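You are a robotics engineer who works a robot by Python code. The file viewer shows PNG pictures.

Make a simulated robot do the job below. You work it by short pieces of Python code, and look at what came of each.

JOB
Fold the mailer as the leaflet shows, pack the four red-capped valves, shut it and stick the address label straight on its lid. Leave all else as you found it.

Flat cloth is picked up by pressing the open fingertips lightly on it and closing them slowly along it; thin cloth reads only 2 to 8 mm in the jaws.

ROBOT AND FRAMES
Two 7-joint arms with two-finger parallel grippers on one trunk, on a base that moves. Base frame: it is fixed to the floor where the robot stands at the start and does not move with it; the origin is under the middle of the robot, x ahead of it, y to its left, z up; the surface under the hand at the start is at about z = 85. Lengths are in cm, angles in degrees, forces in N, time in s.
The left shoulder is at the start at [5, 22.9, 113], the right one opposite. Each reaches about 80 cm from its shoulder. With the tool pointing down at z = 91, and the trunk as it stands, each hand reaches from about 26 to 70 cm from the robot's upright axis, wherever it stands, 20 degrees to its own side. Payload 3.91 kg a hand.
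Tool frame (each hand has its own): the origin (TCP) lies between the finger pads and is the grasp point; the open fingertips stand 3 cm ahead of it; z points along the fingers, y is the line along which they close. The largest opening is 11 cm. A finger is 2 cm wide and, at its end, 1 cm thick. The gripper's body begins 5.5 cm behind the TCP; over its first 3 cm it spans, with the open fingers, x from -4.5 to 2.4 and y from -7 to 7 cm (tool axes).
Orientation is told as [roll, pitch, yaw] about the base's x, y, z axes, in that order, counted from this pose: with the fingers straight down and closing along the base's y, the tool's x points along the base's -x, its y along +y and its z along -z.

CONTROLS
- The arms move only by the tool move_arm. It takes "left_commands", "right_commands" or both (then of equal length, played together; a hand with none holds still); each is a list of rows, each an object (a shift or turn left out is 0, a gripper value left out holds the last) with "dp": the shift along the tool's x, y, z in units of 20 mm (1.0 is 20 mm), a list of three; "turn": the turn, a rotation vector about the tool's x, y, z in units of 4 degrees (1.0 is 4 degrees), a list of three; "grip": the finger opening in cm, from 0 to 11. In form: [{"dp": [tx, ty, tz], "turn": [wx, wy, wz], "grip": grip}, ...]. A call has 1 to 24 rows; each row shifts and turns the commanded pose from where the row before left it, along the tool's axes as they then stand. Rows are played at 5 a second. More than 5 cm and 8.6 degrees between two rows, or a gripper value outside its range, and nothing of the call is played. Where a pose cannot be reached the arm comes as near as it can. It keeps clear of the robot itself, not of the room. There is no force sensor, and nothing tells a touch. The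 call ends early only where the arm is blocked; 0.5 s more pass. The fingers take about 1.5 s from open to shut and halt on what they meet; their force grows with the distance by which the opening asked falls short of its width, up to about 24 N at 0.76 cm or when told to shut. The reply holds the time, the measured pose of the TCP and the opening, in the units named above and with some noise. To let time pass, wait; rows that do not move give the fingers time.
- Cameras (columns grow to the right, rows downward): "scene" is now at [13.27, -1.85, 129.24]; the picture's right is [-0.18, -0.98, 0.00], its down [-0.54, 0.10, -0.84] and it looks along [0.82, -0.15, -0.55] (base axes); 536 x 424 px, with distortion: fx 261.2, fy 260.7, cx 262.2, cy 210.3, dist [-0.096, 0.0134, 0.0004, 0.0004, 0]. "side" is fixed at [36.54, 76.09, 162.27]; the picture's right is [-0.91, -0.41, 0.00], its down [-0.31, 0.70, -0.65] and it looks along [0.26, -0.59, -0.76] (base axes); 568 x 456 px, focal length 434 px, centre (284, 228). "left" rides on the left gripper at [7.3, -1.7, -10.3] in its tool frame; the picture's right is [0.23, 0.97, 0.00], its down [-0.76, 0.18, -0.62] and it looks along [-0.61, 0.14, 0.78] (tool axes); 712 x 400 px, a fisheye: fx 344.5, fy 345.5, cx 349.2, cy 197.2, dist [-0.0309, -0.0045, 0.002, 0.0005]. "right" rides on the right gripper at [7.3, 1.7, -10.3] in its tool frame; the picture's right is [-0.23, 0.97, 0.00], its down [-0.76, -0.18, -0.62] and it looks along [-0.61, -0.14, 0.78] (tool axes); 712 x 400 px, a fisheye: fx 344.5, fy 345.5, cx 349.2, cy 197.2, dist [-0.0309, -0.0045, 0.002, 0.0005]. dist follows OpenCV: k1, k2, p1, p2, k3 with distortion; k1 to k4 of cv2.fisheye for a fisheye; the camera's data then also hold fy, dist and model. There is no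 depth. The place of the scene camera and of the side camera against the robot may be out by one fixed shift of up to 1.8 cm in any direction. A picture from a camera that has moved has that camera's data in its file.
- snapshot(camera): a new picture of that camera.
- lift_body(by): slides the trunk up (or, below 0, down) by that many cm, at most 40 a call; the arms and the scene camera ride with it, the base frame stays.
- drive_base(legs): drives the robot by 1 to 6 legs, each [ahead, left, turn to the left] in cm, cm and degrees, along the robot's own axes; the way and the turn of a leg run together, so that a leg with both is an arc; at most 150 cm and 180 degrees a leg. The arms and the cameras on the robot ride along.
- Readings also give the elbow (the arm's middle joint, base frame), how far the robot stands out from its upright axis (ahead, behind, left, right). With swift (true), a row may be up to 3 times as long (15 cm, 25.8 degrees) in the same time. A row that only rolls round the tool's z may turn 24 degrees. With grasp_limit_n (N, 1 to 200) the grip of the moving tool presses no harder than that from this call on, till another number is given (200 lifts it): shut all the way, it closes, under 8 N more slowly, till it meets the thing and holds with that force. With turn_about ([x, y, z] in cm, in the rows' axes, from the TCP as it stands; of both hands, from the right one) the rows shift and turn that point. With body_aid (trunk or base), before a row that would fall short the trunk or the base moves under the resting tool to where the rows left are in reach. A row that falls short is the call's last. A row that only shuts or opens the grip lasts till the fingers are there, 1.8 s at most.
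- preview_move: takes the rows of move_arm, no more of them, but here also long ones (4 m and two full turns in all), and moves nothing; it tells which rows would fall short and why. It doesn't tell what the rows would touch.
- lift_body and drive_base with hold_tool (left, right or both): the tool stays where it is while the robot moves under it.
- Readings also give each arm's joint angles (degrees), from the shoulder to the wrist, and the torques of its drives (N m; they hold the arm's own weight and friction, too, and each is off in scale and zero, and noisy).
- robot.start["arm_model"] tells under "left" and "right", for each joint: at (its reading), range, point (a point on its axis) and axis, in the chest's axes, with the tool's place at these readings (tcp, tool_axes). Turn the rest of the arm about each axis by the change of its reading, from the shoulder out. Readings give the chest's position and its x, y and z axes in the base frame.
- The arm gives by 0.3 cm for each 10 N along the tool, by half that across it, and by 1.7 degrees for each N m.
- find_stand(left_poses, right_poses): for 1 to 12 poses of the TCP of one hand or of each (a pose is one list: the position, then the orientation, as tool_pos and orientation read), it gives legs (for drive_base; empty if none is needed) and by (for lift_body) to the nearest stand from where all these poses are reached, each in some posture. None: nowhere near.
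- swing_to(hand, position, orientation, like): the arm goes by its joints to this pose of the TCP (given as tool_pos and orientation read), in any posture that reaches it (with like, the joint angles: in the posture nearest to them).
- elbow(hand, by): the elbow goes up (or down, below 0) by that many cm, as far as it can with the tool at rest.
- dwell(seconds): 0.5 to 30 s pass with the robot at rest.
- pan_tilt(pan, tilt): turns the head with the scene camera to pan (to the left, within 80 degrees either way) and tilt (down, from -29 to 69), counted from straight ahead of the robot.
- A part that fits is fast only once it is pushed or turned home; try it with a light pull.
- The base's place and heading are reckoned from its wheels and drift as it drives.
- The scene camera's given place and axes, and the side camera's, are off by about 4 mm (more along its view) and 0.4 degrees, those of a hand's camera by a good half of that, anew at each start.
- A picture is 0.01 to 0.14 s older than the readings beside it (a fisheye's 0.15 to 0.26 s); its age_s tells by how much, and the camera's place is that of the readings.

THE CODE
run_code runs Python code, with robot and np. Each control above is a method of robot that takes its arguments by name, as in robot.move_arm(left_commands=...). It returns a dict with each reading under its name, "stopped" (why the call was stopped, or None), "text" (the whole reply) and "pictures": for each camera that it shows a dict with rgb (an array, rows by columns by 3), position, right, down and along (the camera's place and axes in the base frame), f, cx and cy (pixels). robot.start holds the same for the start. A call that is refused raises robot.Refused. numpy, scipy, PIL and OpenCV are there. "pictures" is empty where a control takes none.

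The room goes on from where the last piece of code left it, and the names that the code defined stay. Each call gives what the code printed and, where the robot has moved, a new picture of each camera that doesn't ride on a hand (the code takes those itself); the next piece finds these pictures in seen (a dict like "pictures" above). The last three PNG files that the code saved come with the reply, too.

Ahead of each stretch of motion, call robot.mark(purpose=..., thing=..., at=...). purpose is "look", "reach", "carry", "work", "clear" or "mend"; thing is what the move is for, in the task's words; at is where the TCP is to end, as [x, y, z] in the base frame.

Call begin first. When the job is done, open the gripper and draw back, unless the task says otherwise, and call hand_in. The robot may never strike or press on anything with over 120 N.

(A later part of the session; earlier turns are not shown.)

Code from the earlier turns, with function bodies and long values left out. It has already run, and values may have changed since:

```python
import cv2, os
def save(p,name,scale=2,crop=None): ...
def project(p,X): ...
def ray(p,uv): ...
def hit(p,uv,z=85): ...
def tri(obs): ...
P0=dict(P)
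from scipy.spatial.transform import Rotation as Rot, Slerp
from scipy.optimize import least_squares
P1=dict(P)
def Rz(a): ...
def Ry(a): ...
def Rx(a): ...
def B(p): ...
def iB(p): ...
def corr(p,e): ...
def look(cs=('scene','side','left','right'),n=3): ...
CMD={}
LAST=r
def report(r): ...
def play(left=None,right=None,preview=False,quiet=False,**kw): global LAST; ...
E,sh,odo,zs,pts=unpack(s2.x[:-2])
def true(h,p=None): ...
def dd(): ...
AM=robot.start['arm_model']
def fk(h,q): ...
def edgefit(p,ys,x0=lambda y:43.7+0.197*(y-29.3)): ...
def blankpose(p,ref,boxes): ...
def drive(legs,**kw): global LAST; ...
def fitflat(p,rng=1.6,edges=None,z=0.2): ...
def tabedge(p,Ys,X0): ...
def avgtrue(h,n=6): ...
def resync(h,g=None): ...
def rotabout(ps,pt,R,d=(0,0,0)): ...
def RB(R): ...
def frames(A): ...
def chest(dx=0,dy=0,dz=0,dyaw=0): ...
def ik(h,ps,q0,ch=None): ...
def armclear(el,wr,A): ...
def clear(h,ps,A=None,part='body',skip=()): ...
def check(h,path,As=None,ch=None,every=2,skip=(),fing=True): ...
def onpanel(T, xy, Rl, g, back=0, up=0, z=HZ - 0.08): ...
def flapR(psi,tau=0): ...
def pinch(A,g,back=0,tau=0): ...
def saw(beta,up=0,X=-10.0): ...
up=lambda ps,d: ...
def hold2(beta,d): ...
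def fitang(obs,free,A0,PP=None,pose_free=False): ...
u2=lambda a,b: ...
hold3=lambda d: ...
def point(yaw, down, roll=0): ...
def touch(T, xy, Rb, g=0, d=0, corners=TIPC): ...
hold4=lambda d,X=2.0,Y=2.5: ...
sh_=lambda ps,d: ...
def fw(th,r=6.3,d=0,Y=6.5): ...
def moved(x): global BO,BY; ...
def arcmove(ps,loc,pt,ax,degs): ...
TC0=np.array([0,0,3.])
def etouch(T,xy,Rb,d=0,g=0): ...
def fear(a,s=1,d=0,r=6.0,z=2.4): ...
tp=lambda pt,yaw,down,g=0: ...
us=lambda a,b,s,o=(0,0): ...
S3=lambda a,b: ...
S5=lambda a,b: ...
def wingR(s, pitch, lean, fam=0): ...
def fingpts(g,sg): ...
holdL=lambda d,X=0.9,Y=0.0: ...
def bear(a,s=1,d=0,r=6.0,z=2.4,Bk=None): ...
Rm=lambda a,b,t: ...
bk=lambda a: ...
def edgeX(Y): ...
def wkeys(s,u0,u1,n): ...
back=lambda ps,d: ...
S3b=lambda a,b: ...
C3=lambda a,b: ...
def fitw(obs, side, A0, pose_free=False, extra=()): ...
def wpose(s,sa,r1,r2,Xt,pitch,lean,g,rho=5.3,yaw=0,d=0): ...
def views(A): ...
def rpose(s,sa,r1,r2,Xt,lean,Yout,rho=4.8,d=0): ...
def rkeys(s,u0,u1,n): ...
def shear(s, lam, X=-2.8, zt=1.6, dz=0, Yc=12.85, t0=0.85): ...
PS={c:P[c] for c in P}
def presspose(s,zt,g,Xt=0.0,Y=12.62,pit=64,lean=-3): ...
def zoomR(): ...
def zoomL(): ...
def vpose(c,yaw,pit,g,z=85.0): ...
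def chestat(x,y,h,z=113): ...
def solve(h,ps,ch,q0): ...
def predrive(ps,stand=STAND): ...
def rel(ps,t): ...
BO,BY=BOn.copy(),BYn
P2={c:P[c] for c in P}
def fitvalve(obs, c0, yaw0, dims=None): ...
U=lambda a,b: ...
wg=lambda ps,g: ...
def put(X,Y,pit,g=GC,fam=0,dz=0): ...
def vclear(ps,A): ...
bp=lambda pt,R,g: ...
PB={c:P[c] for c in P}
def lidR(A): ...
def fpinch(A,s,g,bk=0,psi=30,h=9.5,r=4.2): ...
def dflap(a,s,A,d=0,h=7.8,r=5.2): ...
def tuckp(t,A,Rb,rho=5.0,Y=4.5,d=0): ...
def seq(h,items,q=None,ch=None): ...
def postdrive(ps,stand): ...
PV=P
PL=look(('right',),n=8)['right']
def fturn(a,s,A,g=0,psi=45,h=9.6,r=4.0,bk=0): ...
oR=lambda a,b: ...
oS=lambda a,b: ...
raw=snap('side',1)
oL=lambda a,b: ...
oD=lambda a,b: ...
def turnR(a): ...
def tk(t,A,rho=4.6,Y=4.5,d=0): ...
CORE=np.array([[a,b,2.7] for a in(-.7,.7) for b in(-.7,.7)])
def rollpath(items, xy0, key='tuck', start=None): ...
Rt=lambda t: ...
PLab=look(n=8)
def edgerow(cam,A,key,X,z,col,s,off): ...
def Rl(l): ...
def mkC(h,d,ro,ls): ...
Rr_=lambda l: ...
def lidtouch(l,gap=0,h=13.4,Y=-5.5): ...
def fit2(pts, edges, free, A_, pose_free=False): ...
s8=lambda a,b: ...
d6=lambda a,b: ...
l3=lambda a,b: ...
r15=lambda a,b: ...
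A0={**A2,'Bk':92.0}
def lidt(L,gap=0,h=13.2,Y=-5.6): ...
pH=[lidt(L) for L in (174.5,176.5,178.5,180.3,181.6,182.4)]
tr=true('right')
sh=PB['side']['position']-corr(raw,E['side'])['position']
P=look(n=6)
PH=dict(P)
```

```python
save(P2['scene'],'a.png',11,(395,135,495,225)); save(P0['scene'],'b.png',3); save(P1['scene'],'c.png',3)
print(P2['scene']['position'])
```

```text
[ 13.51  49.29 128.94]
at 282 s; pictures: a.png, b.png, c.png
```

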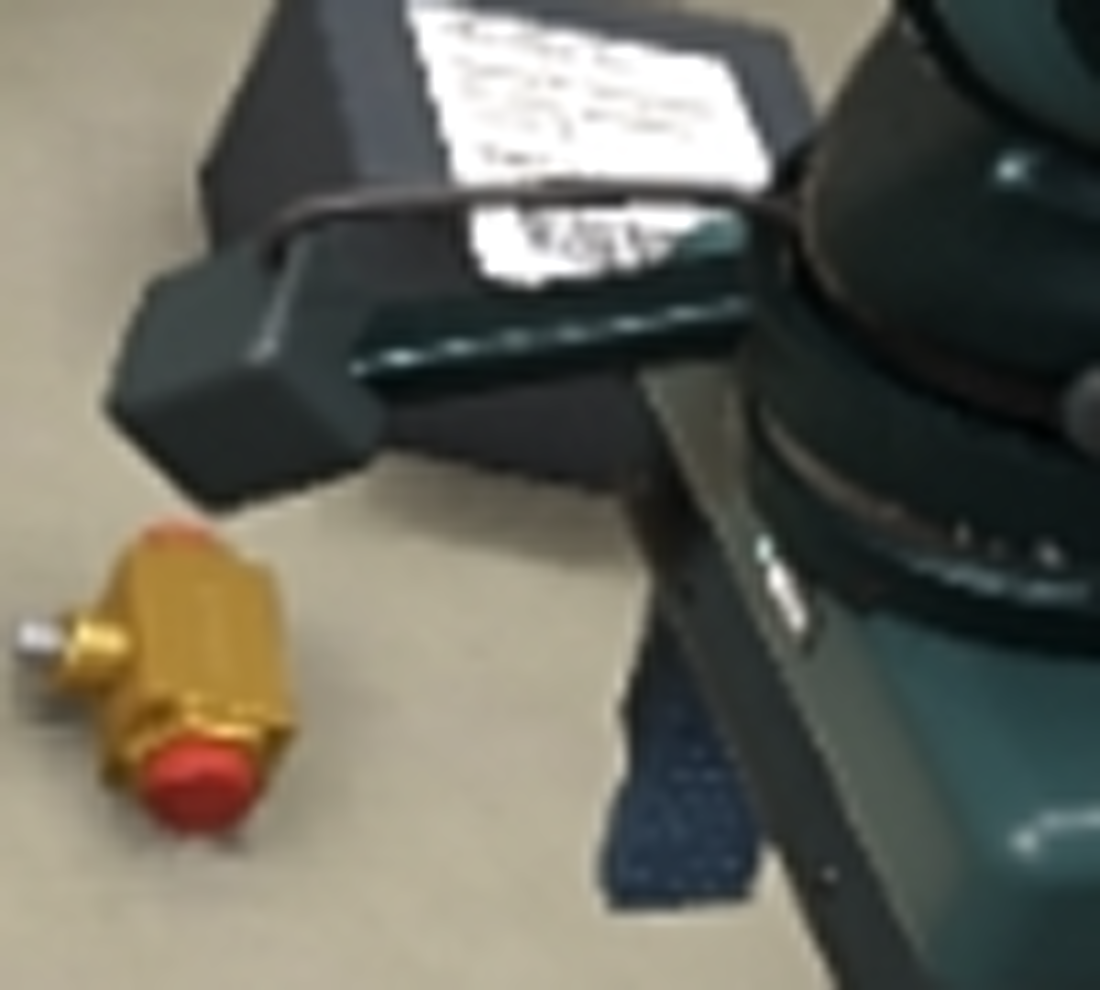

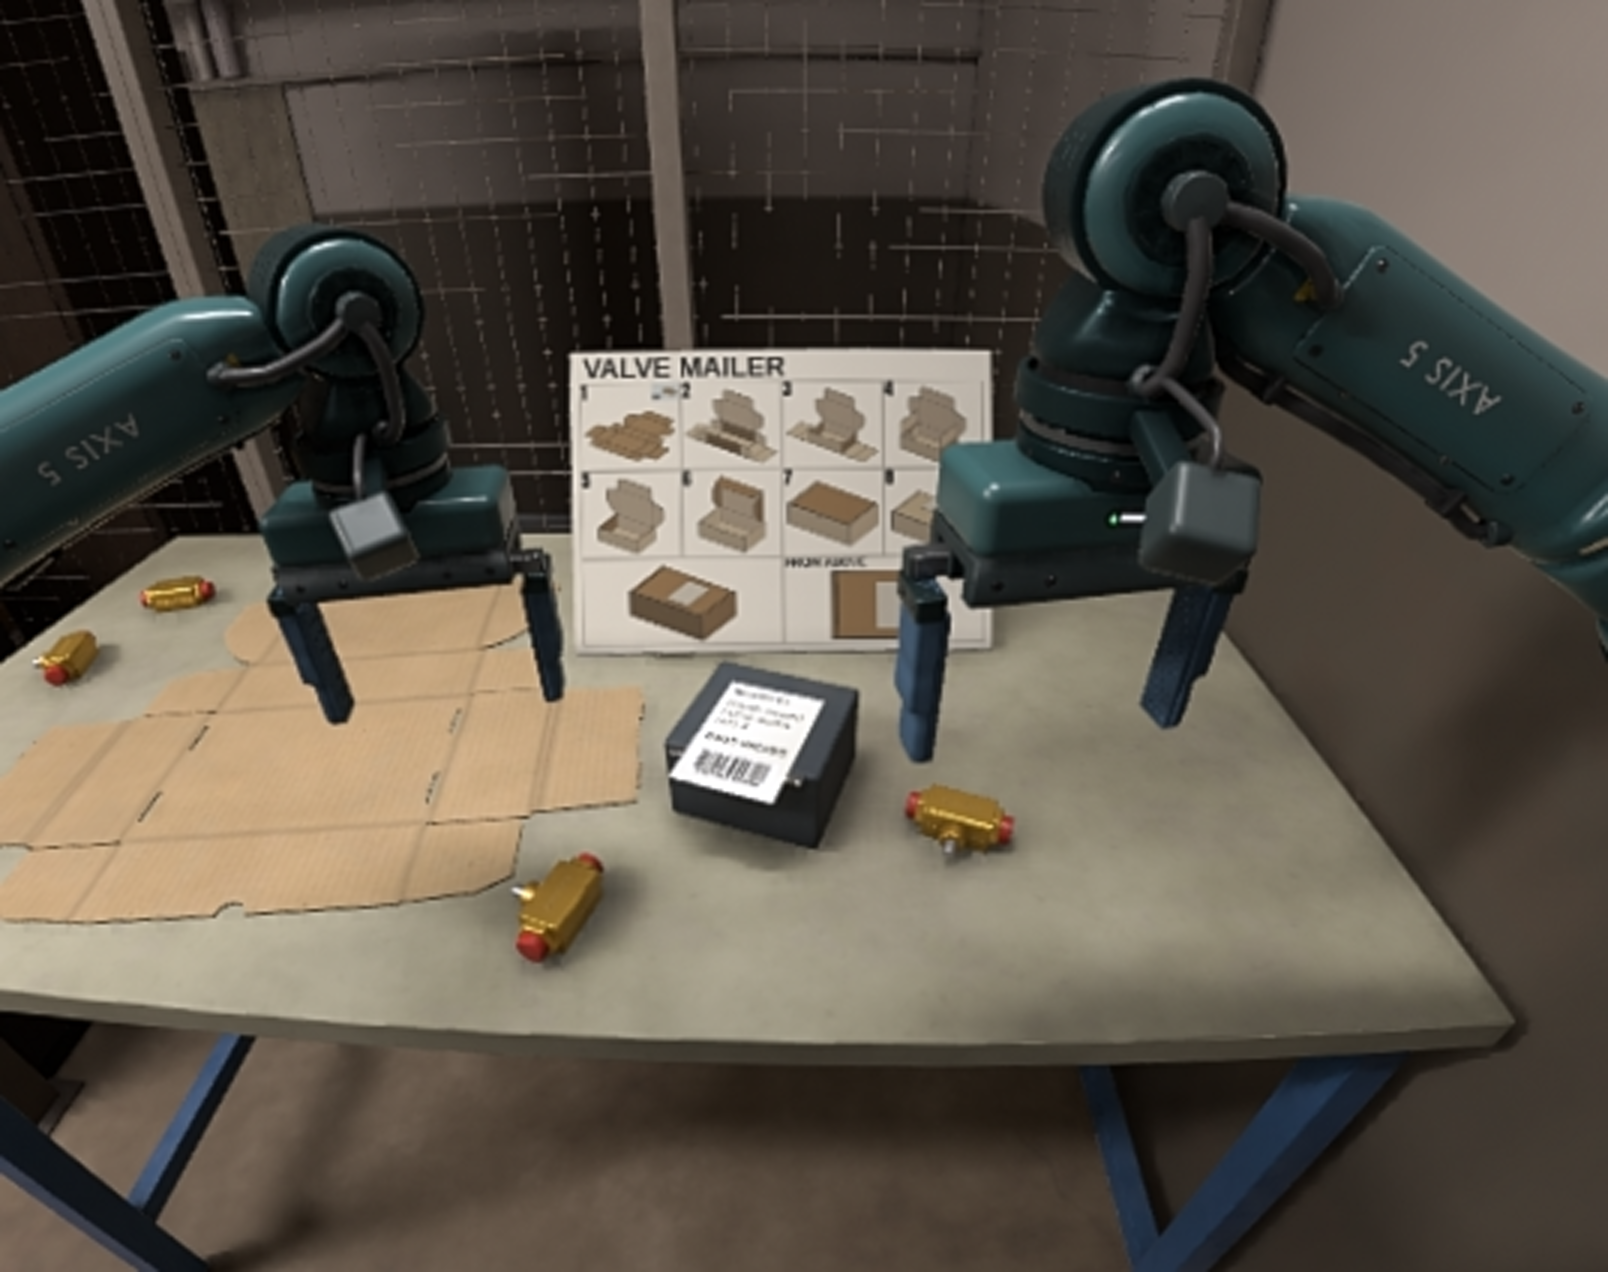

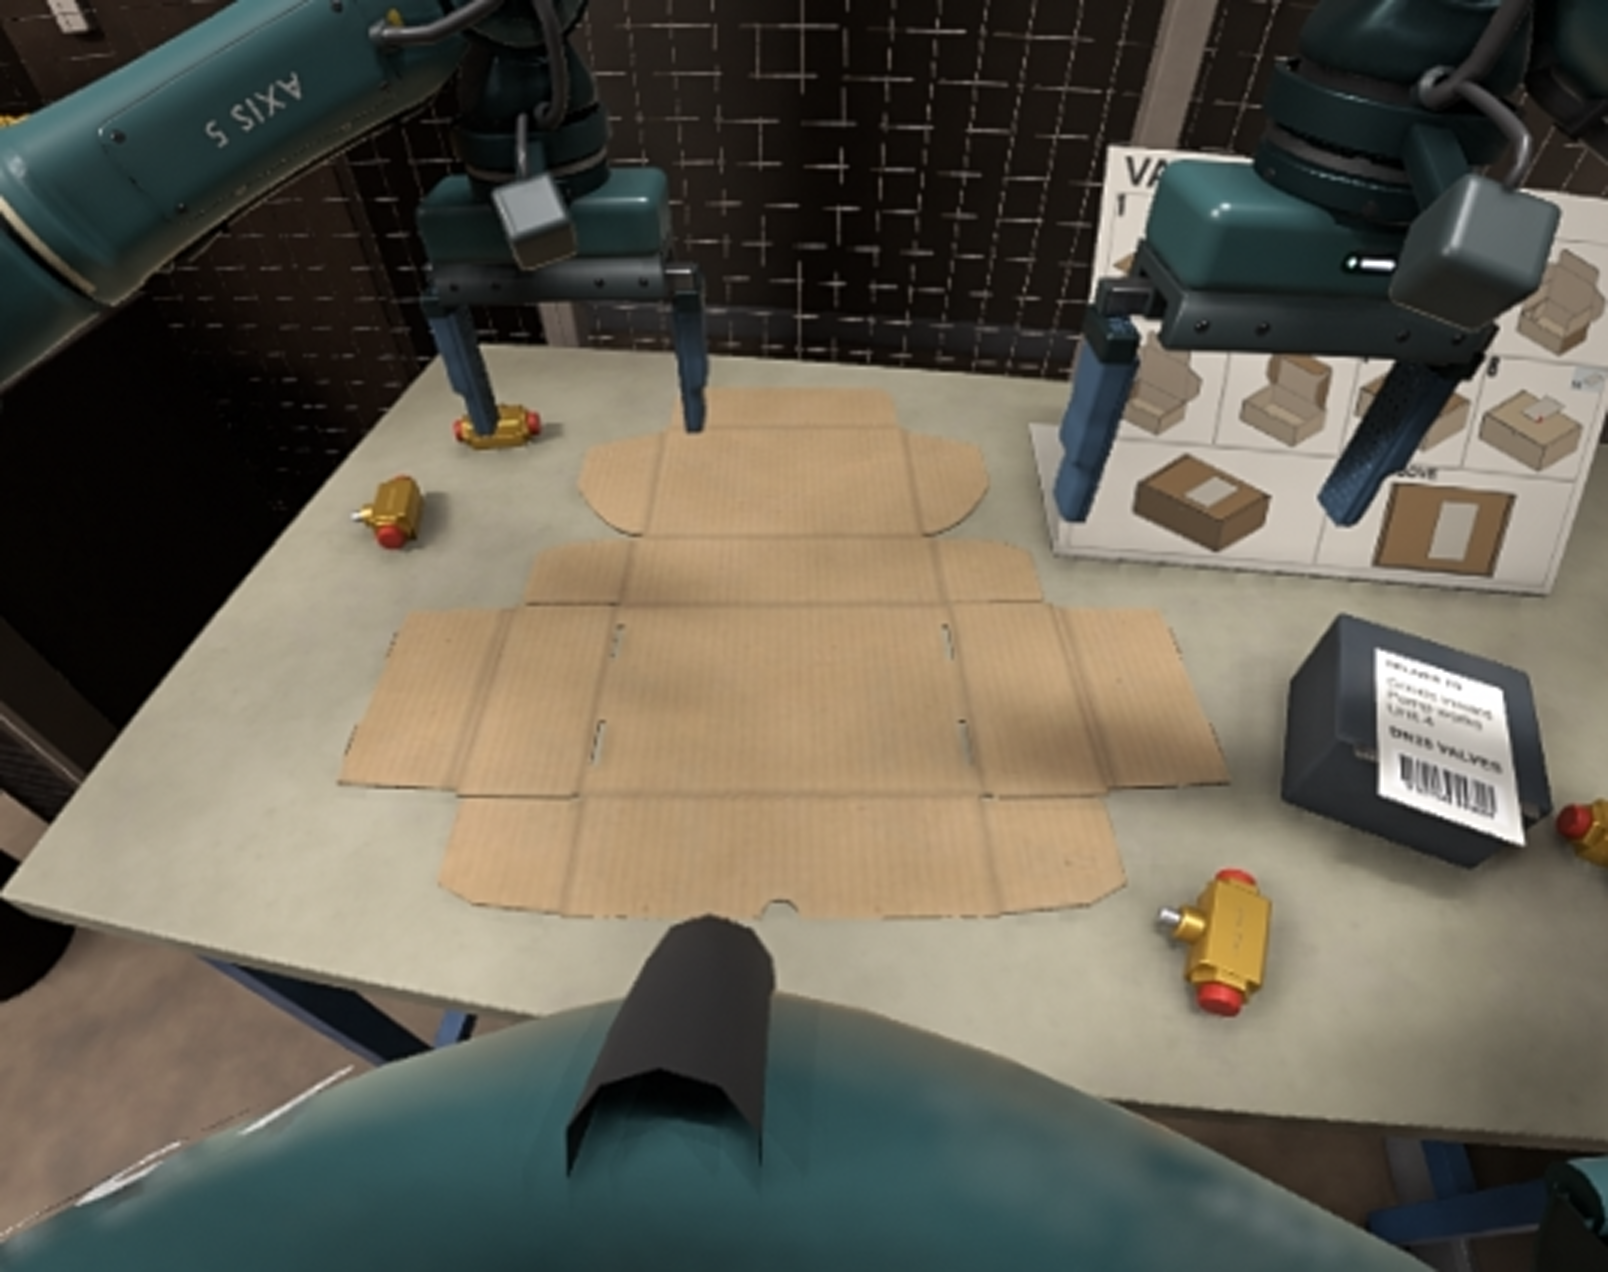

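```python
c3=lambda a,b:us(a,b,3); c11=lambda a,b:us(a,b,11,(300,125)); c15=lambda a,b:us(a,b,1.5)
LO=[(P0['scene'],dict(BL=c3(730,681),BR=c3(826,701),FR=c3(773,804),FL=c3(668,777))),(P1['scene'],dict(BL=c3(1376,648),BR=c3(1504,687),FR=c3(1526,845),FL=c3(1377,794))),(P2['side'],dict(BL=c11(248,288),BR=c11(499,160),FR=c11(843,425),FL=c11(588,568))),(PB['right'],dict(BL=c15(962,157),BR=c15(828,186))),(P2['right'],dict(FL=c15(1016,158),FR=c15(965,237)))]
SG=dict(BL=(1,1),BR=(1,-1),FR=(-1,-1),FL=(-1,1))
def labc(x,k): return np.r_[x[0],x[1],x[2]]+Rz(x[3])@Ry(x[6])@[SG[k][0]*x[4]/2,SG[k][1]*x[5]/2,0]
def fitlab(LO,x0):
    s_=least_squares(lambda x:np.concatenate([project(p,labc(x,k))-uv for p,d in LO for k,uv in d.items()]),x0,loss='soft_l1'); print(s_.x.round(2),s_.fun.round(1)); return s_.x
LB=fitlab(LO,[56,-8,92.8,-28,11.4,7,0]); LB0=fitlab(LO[:3],LB)
for k in SG: print(k,labc(LB,k).round(2))
def inlab(p,x=None):
    x=LB if x is None else x; return (np.array(p)-x[:3])@Rz(x[3])
for nm,uv,z in (('tBL',(115,275),None),('tBR',(488,85),None),('tFR',(803,325),None),('tFL',(410,520),None),('bBL',(102,512),85),('bFL',(388,752),85),('bFR',(755,545),85)):
    print(nm,inlab(hit(P2['side'],c11(*uv),z or LB0[2]-0.1)[0],LB0).round(2))
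print('bar L',inlab(tri([(P2['side'],c11(480,540)),(P1['scene'],c3(1357,755))])[0],LB0).round(2))
# leaflet top view
def rect(p,uvs,W=750,H=500,m=60):
    # plane-free rectification through undistorted rays
    d=ray(p,uvs); c=d.mean(0); c/=np.linalg.norm(c); e1=np.cross(c,[0,0,1]); e1/=np.linalg.norm(e1); e2=np.cross(c,e1)
    xy=np.c_[d@e1,d@e2]/(d@c)[:,None]; Hm=cv2.getPerspectiveTransform(np.float32([[m,m],[m+W,m],[m+W,m+H],[m,m+H]]),np.float32(xy))
    g=np.stack(np.meshgrid(np.arange(W+2*m),np.arange(H+2*m)),-1).reshape(-1,1,2).astype(np.float32); q=cv2.perspectiveTransform(g,Hm)[:,0]
    uv=project(p,p['position']+50*(c+q[:,:1]*e1+q[:,1:]*e2)).reshape(H+2*m,W+2*m,2).astype(np.float32)
    return cv2.remap(p['rgb'],uv[...,0],uv[...,1],cv2.INTER_CUBIC)
save(PL,'a.png',8,(595,265,700,385)); save(P1['scene'],'b.png',12,(445,115,536,200))
```

```text
[ 56.3   -7.3   92.5  -29.01  12.89   7.76   4.37] [ 3.3 -2.3  2.3 -2.6  1.6 -2.3  0.  -2.4  1.5 -3.4  1.2 -2.5  8.1  0.7  6.8 -0.4 -3.9  1.1 -3.9  1.2  0.5  0.3  0.2  0.4 -0.7 -0.5  1.8 -1.9  0.7
 -5.4 -1.9 -0.6]
[ 56.07  -6.78  92.17 -29.14  11.2    7.65  -1.31] [ 0.1 -0.5 -0.8 -0.7  0.2 -0.5 -0.1 -0.5  1.  -0.2  1.   0.9  0.9  0.7  1.4  0.1 -1.5  3.3 -1.6  3.4 -2.4  3.1 -2.3  3. ]
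BL [63.81 -7.03 92.01]
BR [ 60.04 -13.82  92.01]
FR [48.8  -7.58 92.99]
FL [52.56 -0.79 92.99]
tBL [ 8.79  4.67 -0.1 ]
tBR [ 8.91 -7.03 -0.1 ]
tFR [-2.11 -6.81 -0.1 ]
tFL [-1.66  4.77 -0.1 ]
bBL [ 8.56  4.88 -7.17]
bFL [-1.84  4.76 -7.17]
bFR [-1.84 -6.96 -7.17]
bar L [-4.87  5.83  1.77]
at 282 s; pictures: a.png, b.png
```

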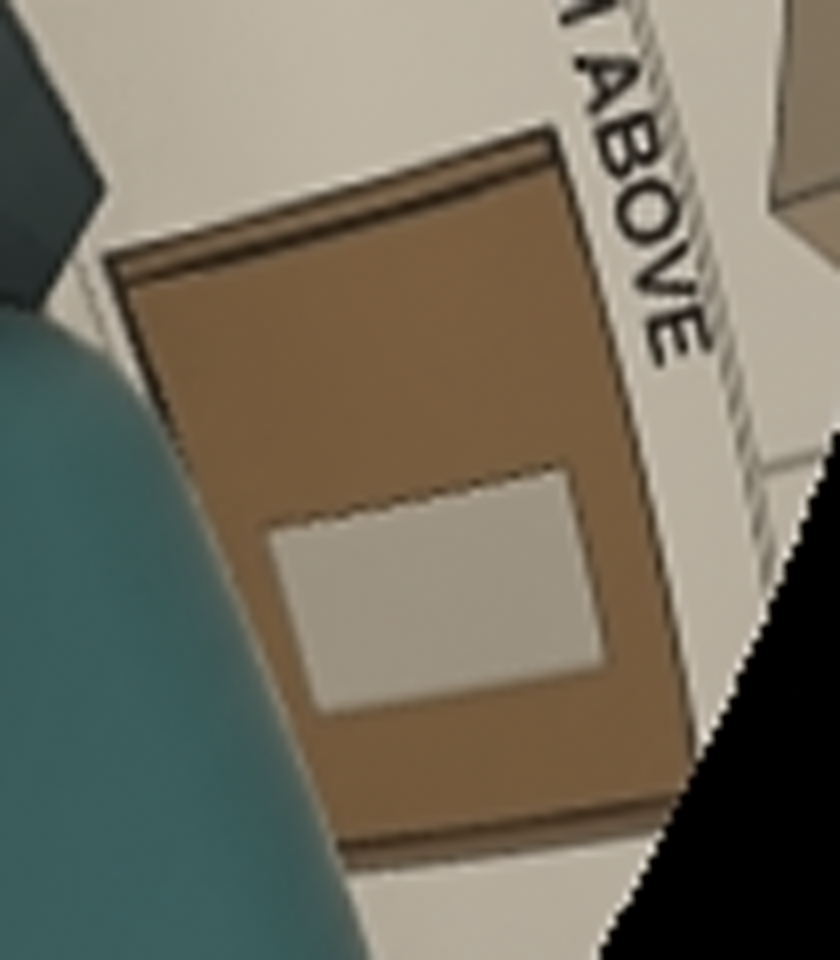

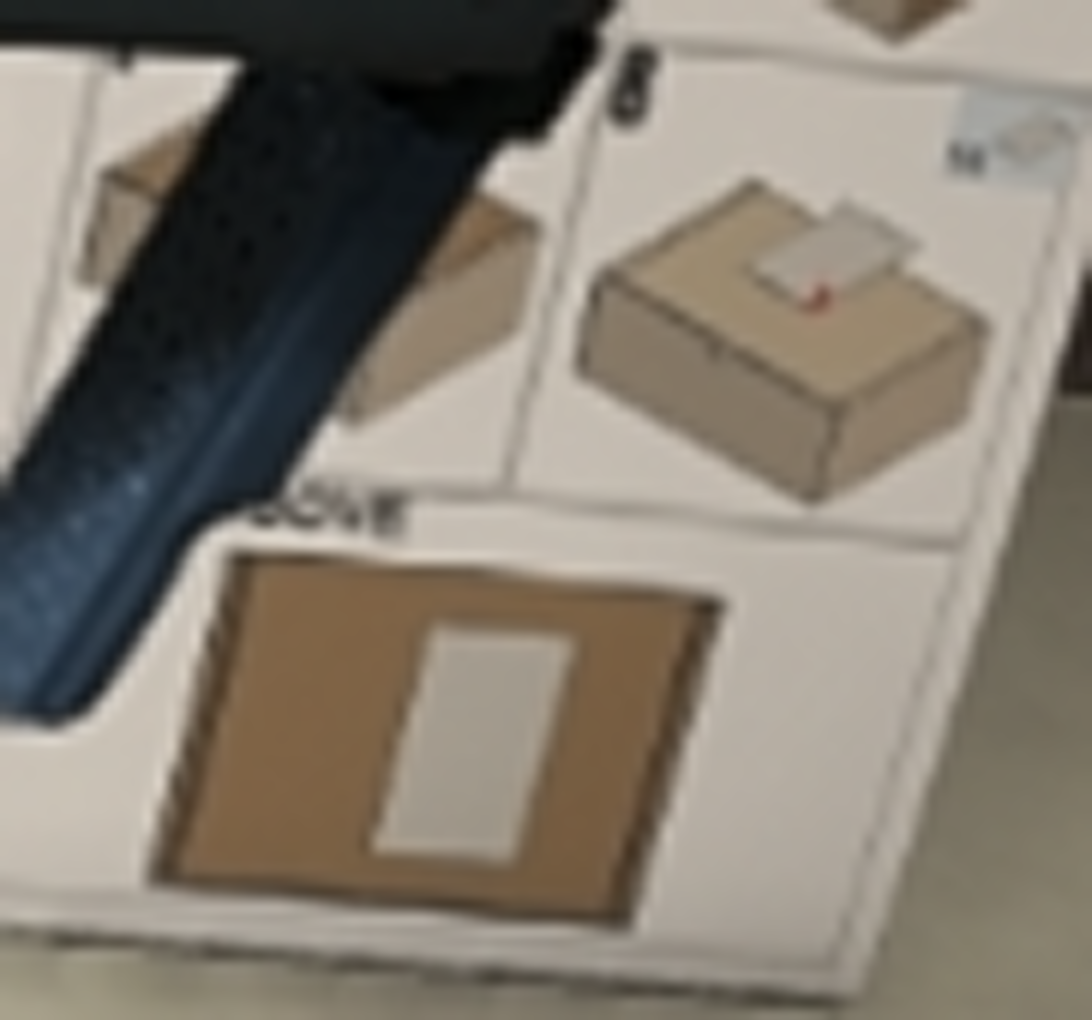

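```python
def plane_xy(p,uvs,c=None):
    d=ray(p,uvs); c=d.mean(0) if c is None else c; c=c/np.linalg.norm(c); e1=np.cross(c,[0,0,1]); e1/=np.linalg.norm(e1); e2=np.cross(c,e1)
    return np.c_[d@e1,d@e2]/(d@c)[:,None]
uv=[us(a,b,12,(445,115)) for a,b in ((231,549),(727,599),(631,927),(148,880),(434,622),(579,636),(515,864),(371,850))]
xy=plane_xy(P1['scene'],uv); Hm=cv2.getPerspectiveTransform(np.float32(xy[:4]),np.float32([[8.4,12.8],[8.4,-12.8],[-8.4,-12.8],[-8.4,12.8]]))
q=cv2.perspectiveTransform(np.float32(xy[4:]).reshape(-1,1,2),Hm)[:,0]; print(q.round(2),q.mean(0))
s11=lambda a,b:us(a,b,11,(415,145))
LO2=[LO[2],LO[4],(PH['scene'],dict(FL=s11(432,580),FR=s11(858,671)))]
def fitlab(LO,x0,fix={}):
    free=[i for i in range(7) if i not in fix]
    def full(y):
        x=np.array(x0,float); x[free]=y
        for i,v in fix.items(): x[i]=v
        return x
    s_=least_squares(lambda y:np.concatenate([project(p,labc(full(y),k))-uv for p,d in LO for k,uv in d.items()]),np.array(x0,float)[free],loss='soft_l1'); print(full(s_.x).round(2),s_.fun.round(1)); return full(s_.x)
LB=fitlab(LO2,[56,-8,92.8,-28,11.4,7,0],{6:0})
for z in (92.2,92.8): fitlab([LO[0]],LB,{2:z,6:0}); fitlab([LO[1]],LB,{2:z,6:0}); fitlab([LO[2]],LB,{2:z,6:0})
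# dispenser height from one view: vertical edges
for nm,t_,b_ in (('BL',(115,275),(102,512)),('FL',(410,520),(388,752))):
    b=hit(P2['side'],c11(*b_),85)[0]; zs=np.linspace(90,95,101); e=[np.linalg.norm(project(P2['side'],np.r_[b[:2],z])-c11(*t_)) for z in zs]; print(nm,b.round(2),zs[np.argmin(e)],min(e))
```

```text
[[ 5.83  1.72]
 [ 5.86 -5.81]
 [-5.78 -5.81]
 [-5.79  1.8 ]] [ 0.03 -2.02]
[ 55.77  -7.18  93.1  -28.93  11.44   7.38   0.  ] [ 0.5 -0.2 -0.5  0.2 -0.1 -0.5  0.8 -1.   0.7 -1.5 -0.1  0.   1.6  0.4  0.   0.2]
[ 55.86  -6.79  92.2  -29.17  11.41   7.69   0.  ] [ 0.4  0.1 -0.4 -0.   0.3  0.  -0.4 -0.1]
[ 56.15  -6.59  92.2  -29.55  11.4    7.64   0.  ] [-0.1 -0.6 -0.4  0.6  0.   0.4  0.5 -0.5]
[ 56.02  -8.09  92.2  -29.76  11.69   7.73   0.  ] [-0.1 -0.  -0.   0.2  0.2  0.1 -0.  -0.2]
[ 55.17  -6.71  92.8  -29.17  11.22   7.56   0.  ] [ 0.4  0.1 -0.4 -0.   0.3  0.  -0.4 -0.1]
[ 55.79  -5.93  92.8  -29.55  11.2    7.5    0.  ] [-0.1 -0.6 -0.4  0.6  0.   0.4  0.5 -0.5]
[ 55.85  -7.39  92.8  -29.76  11.59   7.67   0.  ] [-0.1 -0.  -0.   0.2  0.2  0.1 -0.  -0.2]
BL [65.92 -6.69 85.  ] 92.3 0.055028796303224735
FL [56.78 -1.72 85.  ] 92.15 0.5419808594037627
at 282 s; pictures: none, as the robot has not moved
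```

```python
LB=np.array([55.9,-7.4,92.7,-29.4,11.5,7.6,0])
AC={**A0,'Bk':91,'lid':89.5,'tuck':90,'dL':94,'dR':96}
def labT(c,yaw,pitch=0,roll=0):
    T=np.eye(4); T[:3,:3]=Rz(yaw)@Ry(pitch)@Rx(roll); T[:3,3]=c; return T
def labgrip(T,psi,ro,g=0,depth=1.6,y=0,bk=0):
    R=T[:3,:3]@point(psi,0,ro); tip=T[:3,3]+T[:3,:3]@[-LB[4]/2+depth,y,0]
    return (tip-R@TC0-R[:,2]*bk,R,g)
TD=labT(LB[:3],LB[3])
def onlid(pitch,h=0,X=0,Y=-2.0,ZL=8.15):
    far=B([X+LB[4]/2,Y,ZL+h]); R=Rz(BY)@Ry(pitch); return labT(far-R@[LB[4]/2,0,0],BY,pitch)
for bkd in (0,9):
  x_,y_,h_=LAST['robot x, y, heading']; ch=chestat(x_-bkd*np.cos(np.radians(h_)),y_-bkd*np.sin(np.radians(h_)),h_,113.4)
  for psi in (0,25,35):
    for ro in (90,-90):
        print('back',bkd,'psi',psi,'roll',ro,(labgrip(TD,psi,ro)[1][:,0]@Rz(BY)).round(1))
        seq('right',[('mid',(B([-12,-27,18]),Rm(CMD['right'][1],labgrip(TD,psi,ro)[1],0.6),0),AC,()),('pre',labgrip(TD,psi,ro,3,bk=5),AC,()),('gr',labgrip(TD,psi,ro),AC,()),('put',labgrip(onlid(9),psi,ro),AC,())],ch=ch)
```

```text
back 0 psi 0 roll 90 [-0.3 -0.9  0. ]
mid [-12. -27.  18.] body F 17.8 tab 11.2 | f sR 15.7 tab 16.1 arm 27.2 [ 117.  125. -133.  144. -157.    8.   91.] e0.9 [-58. -43.  20.]
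pre [ -9.3 -36.6   7.7] body sR 18.4 tab 1.7 | f sR 22.0 tab 4.6 arm 27.3 [ 141.  147. -147.  131. -164.   20.  119.] e7.2 [-58. -35.   7.]
gr [ -4.6 -38.3   7.7] body F 18.3 tab 1.7 | f sR 22.9 tab 6.1 arm 27.4 [ 147.  147. -147.  128. -164.   22.  118.] e7.8 [-56. -35.   6.]
put [-7.  -2.  10.2] body F 3.9 tab 5.1 | f lid 0.6 tab 8.5 arm 29.5 [ 115.  147. -147.  144. -164.   -5.  118.] e29.2 [-66. -34.  16.]
back 0 psi 0 roll -90 [0.3 0.9 0. ]
mid [-12. -27.  18.] body F 16.0 tab 15.1 | f sR 15.7 tab 15.4 arm 25.5 [  67.   98.  -68.  144. -140.   54.    1.] e5.6 [-46. -48.  30.]
pre [ -9.3 -36.6   7.7] body F 12.3 tab 1.7 | f sR 22.0 tab 4.6 arm 27.3 [ 141.  147. -147.  131. -164.   20.  -61.] e7.2 [-58. -35.   7.]
gr [ -4.6 -38.3   7.7] body sR 11.9 tab 1.7 | f sR 22.9 tab 6.1 arm 27.4 [ 147.  147. -147.  128. -164.   22.  -62.] e7.8 [-56. -35.   6.]
put [-7.  -2.  10.2] body F 3.9 tab 5.1 | f lid 0.6 tab 8.5 arm 29.5 [ 115.  147. -147.  144. -164.   -5.  -62.] e29.2 [-66. -34.  16.]
back 0 psi 25 roll 90 [ 0.1 -1.   0. ]
mid [-12. -27.  18.] body F 19.7 tab 11.7 | f sR 15.2 tab 16.1 arm 29.6 [ 110.  120. -120.  137.  -51.   17.   -4.] e0.0 [-57. -45.  23.]
pre [ -9.7 -40.1   7.7] body sR 24.6 tab 1.7 | f sR 26.2 tab 4.6 arm 31.2 [ 142.  146. -147.  117.  -55.   16.   11.] e0.0 [-58. -35.   8.]
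gr [ -4.8 -39.6   7.7] body sR 23.1 tab 1.7 | f sR 25.8 tab 6.1 arm 30.5 [ 154.  147. -147.  114.  -80.   24.   34.] e2.6 [-54. -35.   5.]
put [-6.7 -3.3 10.1] body F 2.1 tab 4.8 | f lid 0.6 tab 8.4 arm 25.5 [ 146.  147. -147.  144.  -90.   45.   59.] e20.3 [-56. -35.   6.]
back 0 psi 25 roll -90 [-0.1  1.   0. ]
mid [-12. -27.  18.] body F 17.7 tab 14.3 | f sR 15.2 tab 15.5 arm 28.3 [  70.  111.  -79.  144. -137.   24.  -12.] e3.0 [-53. -47.  32.]
pre [ -9.7 -40.1   7.7] body F 21.5 tab 1.7 | f sR 26.2 tab 4.6 arm 31.8 [ 129.  133. -147.  118. -164.  -10.  -52.] e1.1 [-59. -40.  14.]
gr [ -4.8 -39.6   7.7] body sR 18.8 tab 1.7 | f sR 25.8 tab 6.1 arm 30.9 [ 132.  125. -147.  117. -164.   -5.  -46.] e4.0 [-56. -43.  16.]
put [-6.7 -3.3 10.1] body F 1.2 tab 4.7 | f lid 0.6 tab 8.4 arm 11.2 [ -15.   -1.  -16.  138. -164.   44. -105.] e0.0 [-49. -16.  -2.]
back 0 psi 35 roll 90 [ 0.3 -1.   0. ]
mid [-12. -27.  18.] body F 20.4 tab 11.9 | f sR 15.0 tab 16.0 arm 30.3 [ 109.  117. -118.  134.  -41.   25.  -12.] e0.0 [-56. -45.  23.]
pre [ -9.5 -41.4   7.7] body sR 27.0 tab 1.7 | f sR 27.1 tab 4.6 arm 34.7 [ 136.  133. -147.  109.  -19.   25.  -17.] e0.0 [-57. -40.  12.]
gr [ -4.7 -40.1   7.7] body sR 24.8 tab 1.7 | f sR 25.8 tab 6.1 arm 32.2 [ 159.  147. -147.  106.  -67.   36.   20.] e1.0 [-51. -35.   4.]
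put [-6.5 -3.7 10.1] body F 1.0 tab 4.6 | f lid 0.5 tab 8.3 arm 25.4 [ 148.  147. -147.  144.  -85.   49.   56.] e18.8 [-56. -35.   6.]
back 0 psi 35 roll -90 [-0.3  1.   0. ]
mid [-12. -27.  18.] body F 18.3 tab 13.9 | f sR 15.0 tab 15.5 arm 29.0 [  75.  113.  -85.  144. -127.   18.  -26.] e1.6 [-54. -46.  31.]
pre [ -9.5 -41.4   7.7] body F 24.9 tab 1.7 | f sR 27.1 tab 4.6 arm 34.7 [ 120.  119. -147.  109. -150.  -27.  -58.] e0.0 [-55. -45.  20.]
gr [ -4.7 -40.1   7.7] body sR 21.7 tab 1.7 | f sR 25.8 tab 6.1 arm 31.4 [ 109.   98. -147.  106. -111.  -36.  -85.] e0.0 [-47. -48.  26.]
put [-6.5 -3.7 10.1] body F 0.3 tab 4.5 | f lid 0.5 tab 8.3 arm 9.5 [  95.   47. -137.  136.  -42.  -60. -143.] e0.0 [-22. -40.  29.]
back 9 psi 0 roll 90 [-0.3 -0.9  0. ]
mid [-12. -27.  18.] body F 17.8 tab 11.2 | f sR 15.7 tab 16.1 arm 28.7 [ 137.  108. -147.  133. -164.   14.  107.] e1.5 [-58. -47.  21.]
pre [ -9.3 -36.6   7.7] body sR 18.4 tab 1.7 | f sR 22.0 tab 4.6 arm 32.6 [ 149.  147. -147.  129. -164.   25.  118.] e11.2 [-64. -34.   6.]
gr [ -4.6 -38.3   7.7] body F 18.3 tab 1.7 | f sR 22.9 tab 6.1 arm 32.5 [ 154.  147. -147.  125. -164.   25.  116.] e14.0 [-63. -34.   5.]
put [-7.  -2.  10.2] body F 3.9 tab 5.1 | f lid 0.6 tab 8.5 arm 35.1 [ 124.  147. -147.  144. -164.    4.  119.] e32.9 [-73. -34.  13.]
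back 9 psi 0 roll -90 [0.3 0.9 0. ]
mid [-12. -27.  18.] body F 16.0 tab 15.1 | f sR 15.7 tab 15.4 arm 26.0 [ 113.   83. -116.  139. -149.   62.   10.] e0.0 [-48. -48.  30.]
pre [ -9.3 -36.6   7.7] body F 12.3 tab 1.7 | f sR 22.0 tab 4.6 arm 21.2 [   5.  -15.   37.  118. -144.   33. -137.] e0.0 [-48. -10.  -2.]
gr [ -4.6 -38.3   7.7] body sR 11.9 tab 1.7 | f sR 22.9 tab 6.1 arm 19.1 [  13.  -11.   37.  108. -146.   31. -137.] e0.0 [-44. -12.  -1.]
put [-7.  -2.  10.2] body F 3.9 tab 5.1 | f lid 0.6 tab 8.5 arm 12.8 [ -10.  -23.   -6.  120. -164.   27. -128.] e7.2 [-55.  -5.   0.]
back 9 psi 25 roll 90 [ 0.1 -1.   0. ]
mid [-12. -27.  18.] body F 19.7 tab 11.7 | f sR 15.2 tab 16.1 arm 29.6 [ 110.   98. -122.  124.  -25.    7.  -24.] e0.0 [-55. -48.  26.]
pre [ -9.7 -40.1   7.7] body sR 24.6 tab 1.7 | f sR 26.2 tab 4.6 arm 31.2 [ 105.   88. -147.  106.  100.   43. -108.] e0.0 [-51. -48.  27.]
gr [ -4.8 -39.6   7.7] body sR 23.1 tab 1.7 | f sR 25.8 tab 6.1 arm 28.2 [ 102.   76. -146.   99.  108.   46. -106.] e0.0 [-45. -47.  29.]
put [-6.7 -3.3 10.1] body F 2.1 tab 4.8 | f lid 0.6 tab 8.4 arm 11.2 [  98.   37. -133.  123.  153.   62. -140.] e0.0 [-27. -35.  31.]
back 9 psi 25 roll -90 [-0.1  1.   0. ]
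mid [-12. -27.  18.] body F 17.7 tab 14.3 | f sR 15.2 tab 15.5 arm 28.1 [ 110.   93. -115.  136. -141.   38.   -9.] e0.0 [-53. -48.  28.]
pre [ -9.7 -40.1   7.7] body F 21.5 tab 1.7 | f sR 26.2 tab 4.6 arm 35.4 [ 133.  118. -147.  113. -164.   -4.  -40.] e6.1 [-62. -45.  18.]
gr [ -4.8 -39.6   7.7] body sR 18.8 tab 1.7 | f sR 25.8 tab 6.1 arm 34.4 [ 133.  108. -147.  110. -164.   -2.  -33.] e9.2 [-58. -47.  21.]
put [-6.7 -3.3 10.1] body F 1.2 tab 4.7 | f lid 0.6 tab 8.4 arm 11.2 [   4.    7.  -18.  122. -164.   42.  -92.] e0.0 [-48. -20.  -2.]
back 9 psi 35 roll 90 [ 0.3 -1.   0. ]
mid [-12. -27.  18.] body F 20.4 tab 11.9 | f sR 15.0 tab 16.0 arm 30.3 [ 100.   96. -111.  120.  -19.   17.  -28.] e0.0 [-55. -48.  27.]
pre [ -9.5 -41.4   7.7] body sR 27.0 tab 1.7 | f sR 27.1 tab 4.6 arm 34.7 [ 106.   88. -147.   97.   75.   41.  -83.] e0.0 [-50. -48.  27.]
gr [ -4.7 -40.1   7.7] body sR 24.8 tab 1.7 | f sR 25.8 tab 6.1 arm 31.4 [ 102.   76. -146.   92.   86.   44.  -85.] e0.0 [-45. -47.  29.]
put [-6.5 -3.7 10.1] body F 1.0 tab 4.6 | f lid 0.5 tab 8.3 arm 9.5 [  99.   42. -135.  119.  139.   48. -131.] e0.0 [-29. -37.  31.]
back 9 psi 35 roll -90 [-0.3  1.   0. ]
mid [-12. -27.  18.] body F 18.3 tab 13.9 | f sR 15.0 tab 15.5 arm 28.8 [ 110.   95. -114.  133. -132.   29.  -21.] e0.0 [-54. -48.  27.]
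pre [ -9.5 -41.4   7.7] body F 24.9 tab 1.7 | f sR 27.1 tab 4.6 arm 34.7 [ 106.   88. -147.   97. -105.  -41.  -83.] e0.0 [-50. -48.  27.]
gr [ -4.7 -40.1   7.7] body sR 21.7 tab 1.7 | f sR 25.8 tab 6.1 arm 31.4 [ 102.   76. -146.   92.  -94.  -44.  -85.] e0.0 [-45. -47.  29.]
put [-6.5 -3.7 10.1] body F 0.3 tab 4.5 | f lid 0.5 tab 8.3 arm 9.5 [  99.   42. -135.  119.  -41.  -48. -131.] e0.0 [-29. -37.  31.]
at 282 s; pictures: none, as the robot has not moved
```

```python
RG=np.array(AM['right']['range'],float)
def ik2(h,ps,q0,ch,wq=1.0):
    c,A=ch; pt=A.T@(ps[0]-c); Rt=A.T@ps[1]; rg=np.array(AM[h]['range'],float); mid=rg.mean(1); hw=(rg[:,1]-rg[:,0])/2; q0=np.array(q0,float)
    def f(q):
        p,R,ax,pp=fk(h,q); el=c+A@pp[3]
        return np.r_[(pt-p)*3,np.degrees(Rot.from_matrix(Rt@R.T).as_rotvec())*1.5,((q-mid)/hw)**5*1.0,(q-q0)*0.004*wq,max(0,97-el[2])*0.3]
    s_=least_squares(f,np.clip(q0,rg[:,0]+1,rg[:,1]-1),bounds=(rg[:,0],rg[:,1]),max_nfev=60); q=s_.x; p,R,ax,pp=fk(h,q)
    return q,np.linalg.norm(s_.fun[:6]),iB(c+A@pp[3]),np.minimum(q-rg[:,0],rg[:,1]-q).min()
def chb(bkd,z,lf=0):
    x_,y_,h_=LAST['robot x, y, heading']; v=Rz(h_)@[-bkd,lf,0]; return chestat(x_+v[0],y_+v[1],h_,z)
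for bkd,z in ((0,113.4),(0,120),(8,113.4),(8,105)):
    ch=chb(bkd,z)
    for psi in (15,30):
        for ro in (90,-90):
            s=0 if ro>0 else -180
            a=ik2('right',labgrip(TD,psi,ro),[85,70,-120,100,-60,-35,60+s],ch); b=ik2('right',labgrip(onlid(9),psi,ro),[90,45,-125,125,-30,-50,40+s],ch)
            print((bkd,z,psi,ro),a[0].round(0),'e%.1f m%.0f'%(a[1],a[3]),a[2].round(0),'|',b[0].round(0),'e%.1f m%.0f'%(b[1],b[3]),b[2].round(0))
```

```text
(0, 113.4, 15, 90) [ 52.  92. -98. 118. -64. -53.  53.] e0.0 m26 [-44. -48.  28.] | [ 55.  43. -95. 138. -31. -79.   1.] e0.0 m6 [-24. -38.  14.]
(0, 113.4, 15, -90) [  52.   92.  -98.  118.  -64.  -53. -127.] e0.0 m26 [-44. -48.  28.] | [  86.   33. -127.  138.  -23.  -91. -155.] e0.0 m6 [-17. -34.  25.]
(0, 113.4, 30, 90) [ 53.  94. -98. 109. -92. -43.  81.] e0.0 m35 [-45. -48.  28.] | [  61.   55. -100.  137.  -33.  -54.   11.] e0.0 m7 [-27. -42.  19.]
(0, 113.4, 30, -90) [ 53.  94. -98. 109. -92. -43. -99.] e0.0 m35 [-45. -48.  28.] | [  84.   49. -124.  137.  -36.  -63. -155.] e0.0 m7 [-23. -40.  25.]
(0, 120, 15, 90) [ 44.  83. -98. 108. -69. -60.  58.] e0.0 m36 [-40. -48.  31.] | [ 46.  42. -98. 129. -42. -74.   7.] e0.0 m15 [-26. -37.  18.]
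(0, 120, 15, -90) [  44.   83.  -99.  108.  -69.  -60. -121.] e0.0 m36 [-40. -48.  31.] | [  71.   35. -124.  129.  -35.  -87. -156.] e0.0 m15 [-19. -34.  25.]
(0, 120, 30, 90) [ 45.  85. -99. 100. -94. -52.  81.] e0.0 m44 [-41. -48.  32.] | [  51.   52. -100.  128.  -47.  -51.   18.] e0.0 m16 [-28. -41.  22.]
(0, 120, 30, -90) [ 45.  85. -99. 100. -94. -52. -99.] e0.0 m44 [-41. -48.  32.] | [  69.   48. -120.  128.  -48.  -60. -152.] e0.0 m16 [-24. -40.  26.]
(8, 113.4, 15, 90) [ 59.  81. -96. 106. -57. -46.  50.] e0.0 m38 [-46. -48.  25.] | [ 67.  42. -98. 125. -22. -69.   8.] e0.0 m19 [-29. -37.  19.]
(8, 113.4, 15, -90) [  61.   81.  -99.  106.  -57.  -46. -129.] e0.0 m38 [-46. -48.  25.] | [  91.   34. -125.  125.  -18.  -76. -151.] e0.0 m19 [-25. -34.  28.]
(8, 113.4, 30, 90) [ 60.  83. -97.  97. -91. -36.  83.] e0.0 m47 [-47. -48.  25.] | [  69.   51. -100.  123.  -29.  -44.   16.] e0.0 m21 [-32. -40.  21.]
(8, 113.4, 30, -90) [ 60.  83. -97.  97. -91. -36. -97.] e0.0 m47 [-47. -48.  25.] | [  88.   46. -121.  123.  -33.  -51. -148.] e0.0 m21 [-29. -39.  26.]
(8, 105, 15, 90) [ 71.  88. -95. 115. -42. -37.  37.] e0.0 m29 [-50. -48.  19.] | [ 82.  43. -98. 132.  -6. -72.   6.] e0.0 m12 [-28. -37.  17.]
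(8, 105, 15, -90) [  73.   88.  -97.  115.  -42.  -37. -143.] e0.0 m29 [-50. -48.  19.] | [ 109.   34. -126.  132.   -3.  -74. -150.] e0.0 m12 [-26. -34.  28.]
(8, 105, 30, 90) [ 71.  91. -94. 106. -86. -23.  80.] e0.0 m38 [-51. -48.  19.] | [ 84.  53. -99. 130. -10. -45.   9.] e0.0 m14 [-32. -41.  18.]
(8, 105, 30, -90) [  71.   91.  -94.  106.  -86.  -23. -100.] e0.0 m38 [-51. -48.  19.] | [ 107.   47. -125.  130.  -17.  -49. -150.] e0.0 m14 [-30. -39.  25.]
at 282 s; pictures: none, as the robot has not moved
```

```python
robot.mark(purpose='clear',thing='mailer lid',at=list(map(float,CMD['right'][0]+[0,0,6.5])))
z0=LAST['chest position'][2]
r=robot.lift_body(by=6.5); LAST=r; print(r['stopped'],r['chest position'],z0)
resync('left'); resync('right'); report(r)
P=look(n=5)
save(P['scene'],'a.png',4,(190,130,520,300)); save(P['side'],'b.png',6,(170,190,350,380)); save(P['left'],'c.png',1.5)
```

```text
None [14.98, 46.71, 119.52] 113.42
t 283.4 stopped None chest z 119.52
  left box [-3.86 14.61 23.78] err [-0.04  0.04  0.01] rot err [ 0.01 -0.01  0.  ] gap 0.0 q [103.  56. -96. 123. -87.  52.   9.] elb [-22.  52.  39.]
  right box [-5.48 -6.85 16.91] err [-0.07  0.04  0.06] rot err [0.11 0.02 0.01] gap 0.0 q [ 104.   57. -112.  128. -106.   39.   25.] elb [-26. -43.  38.]
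at 283 s; pictures: scene, side, a.png, b.png, c.png
```

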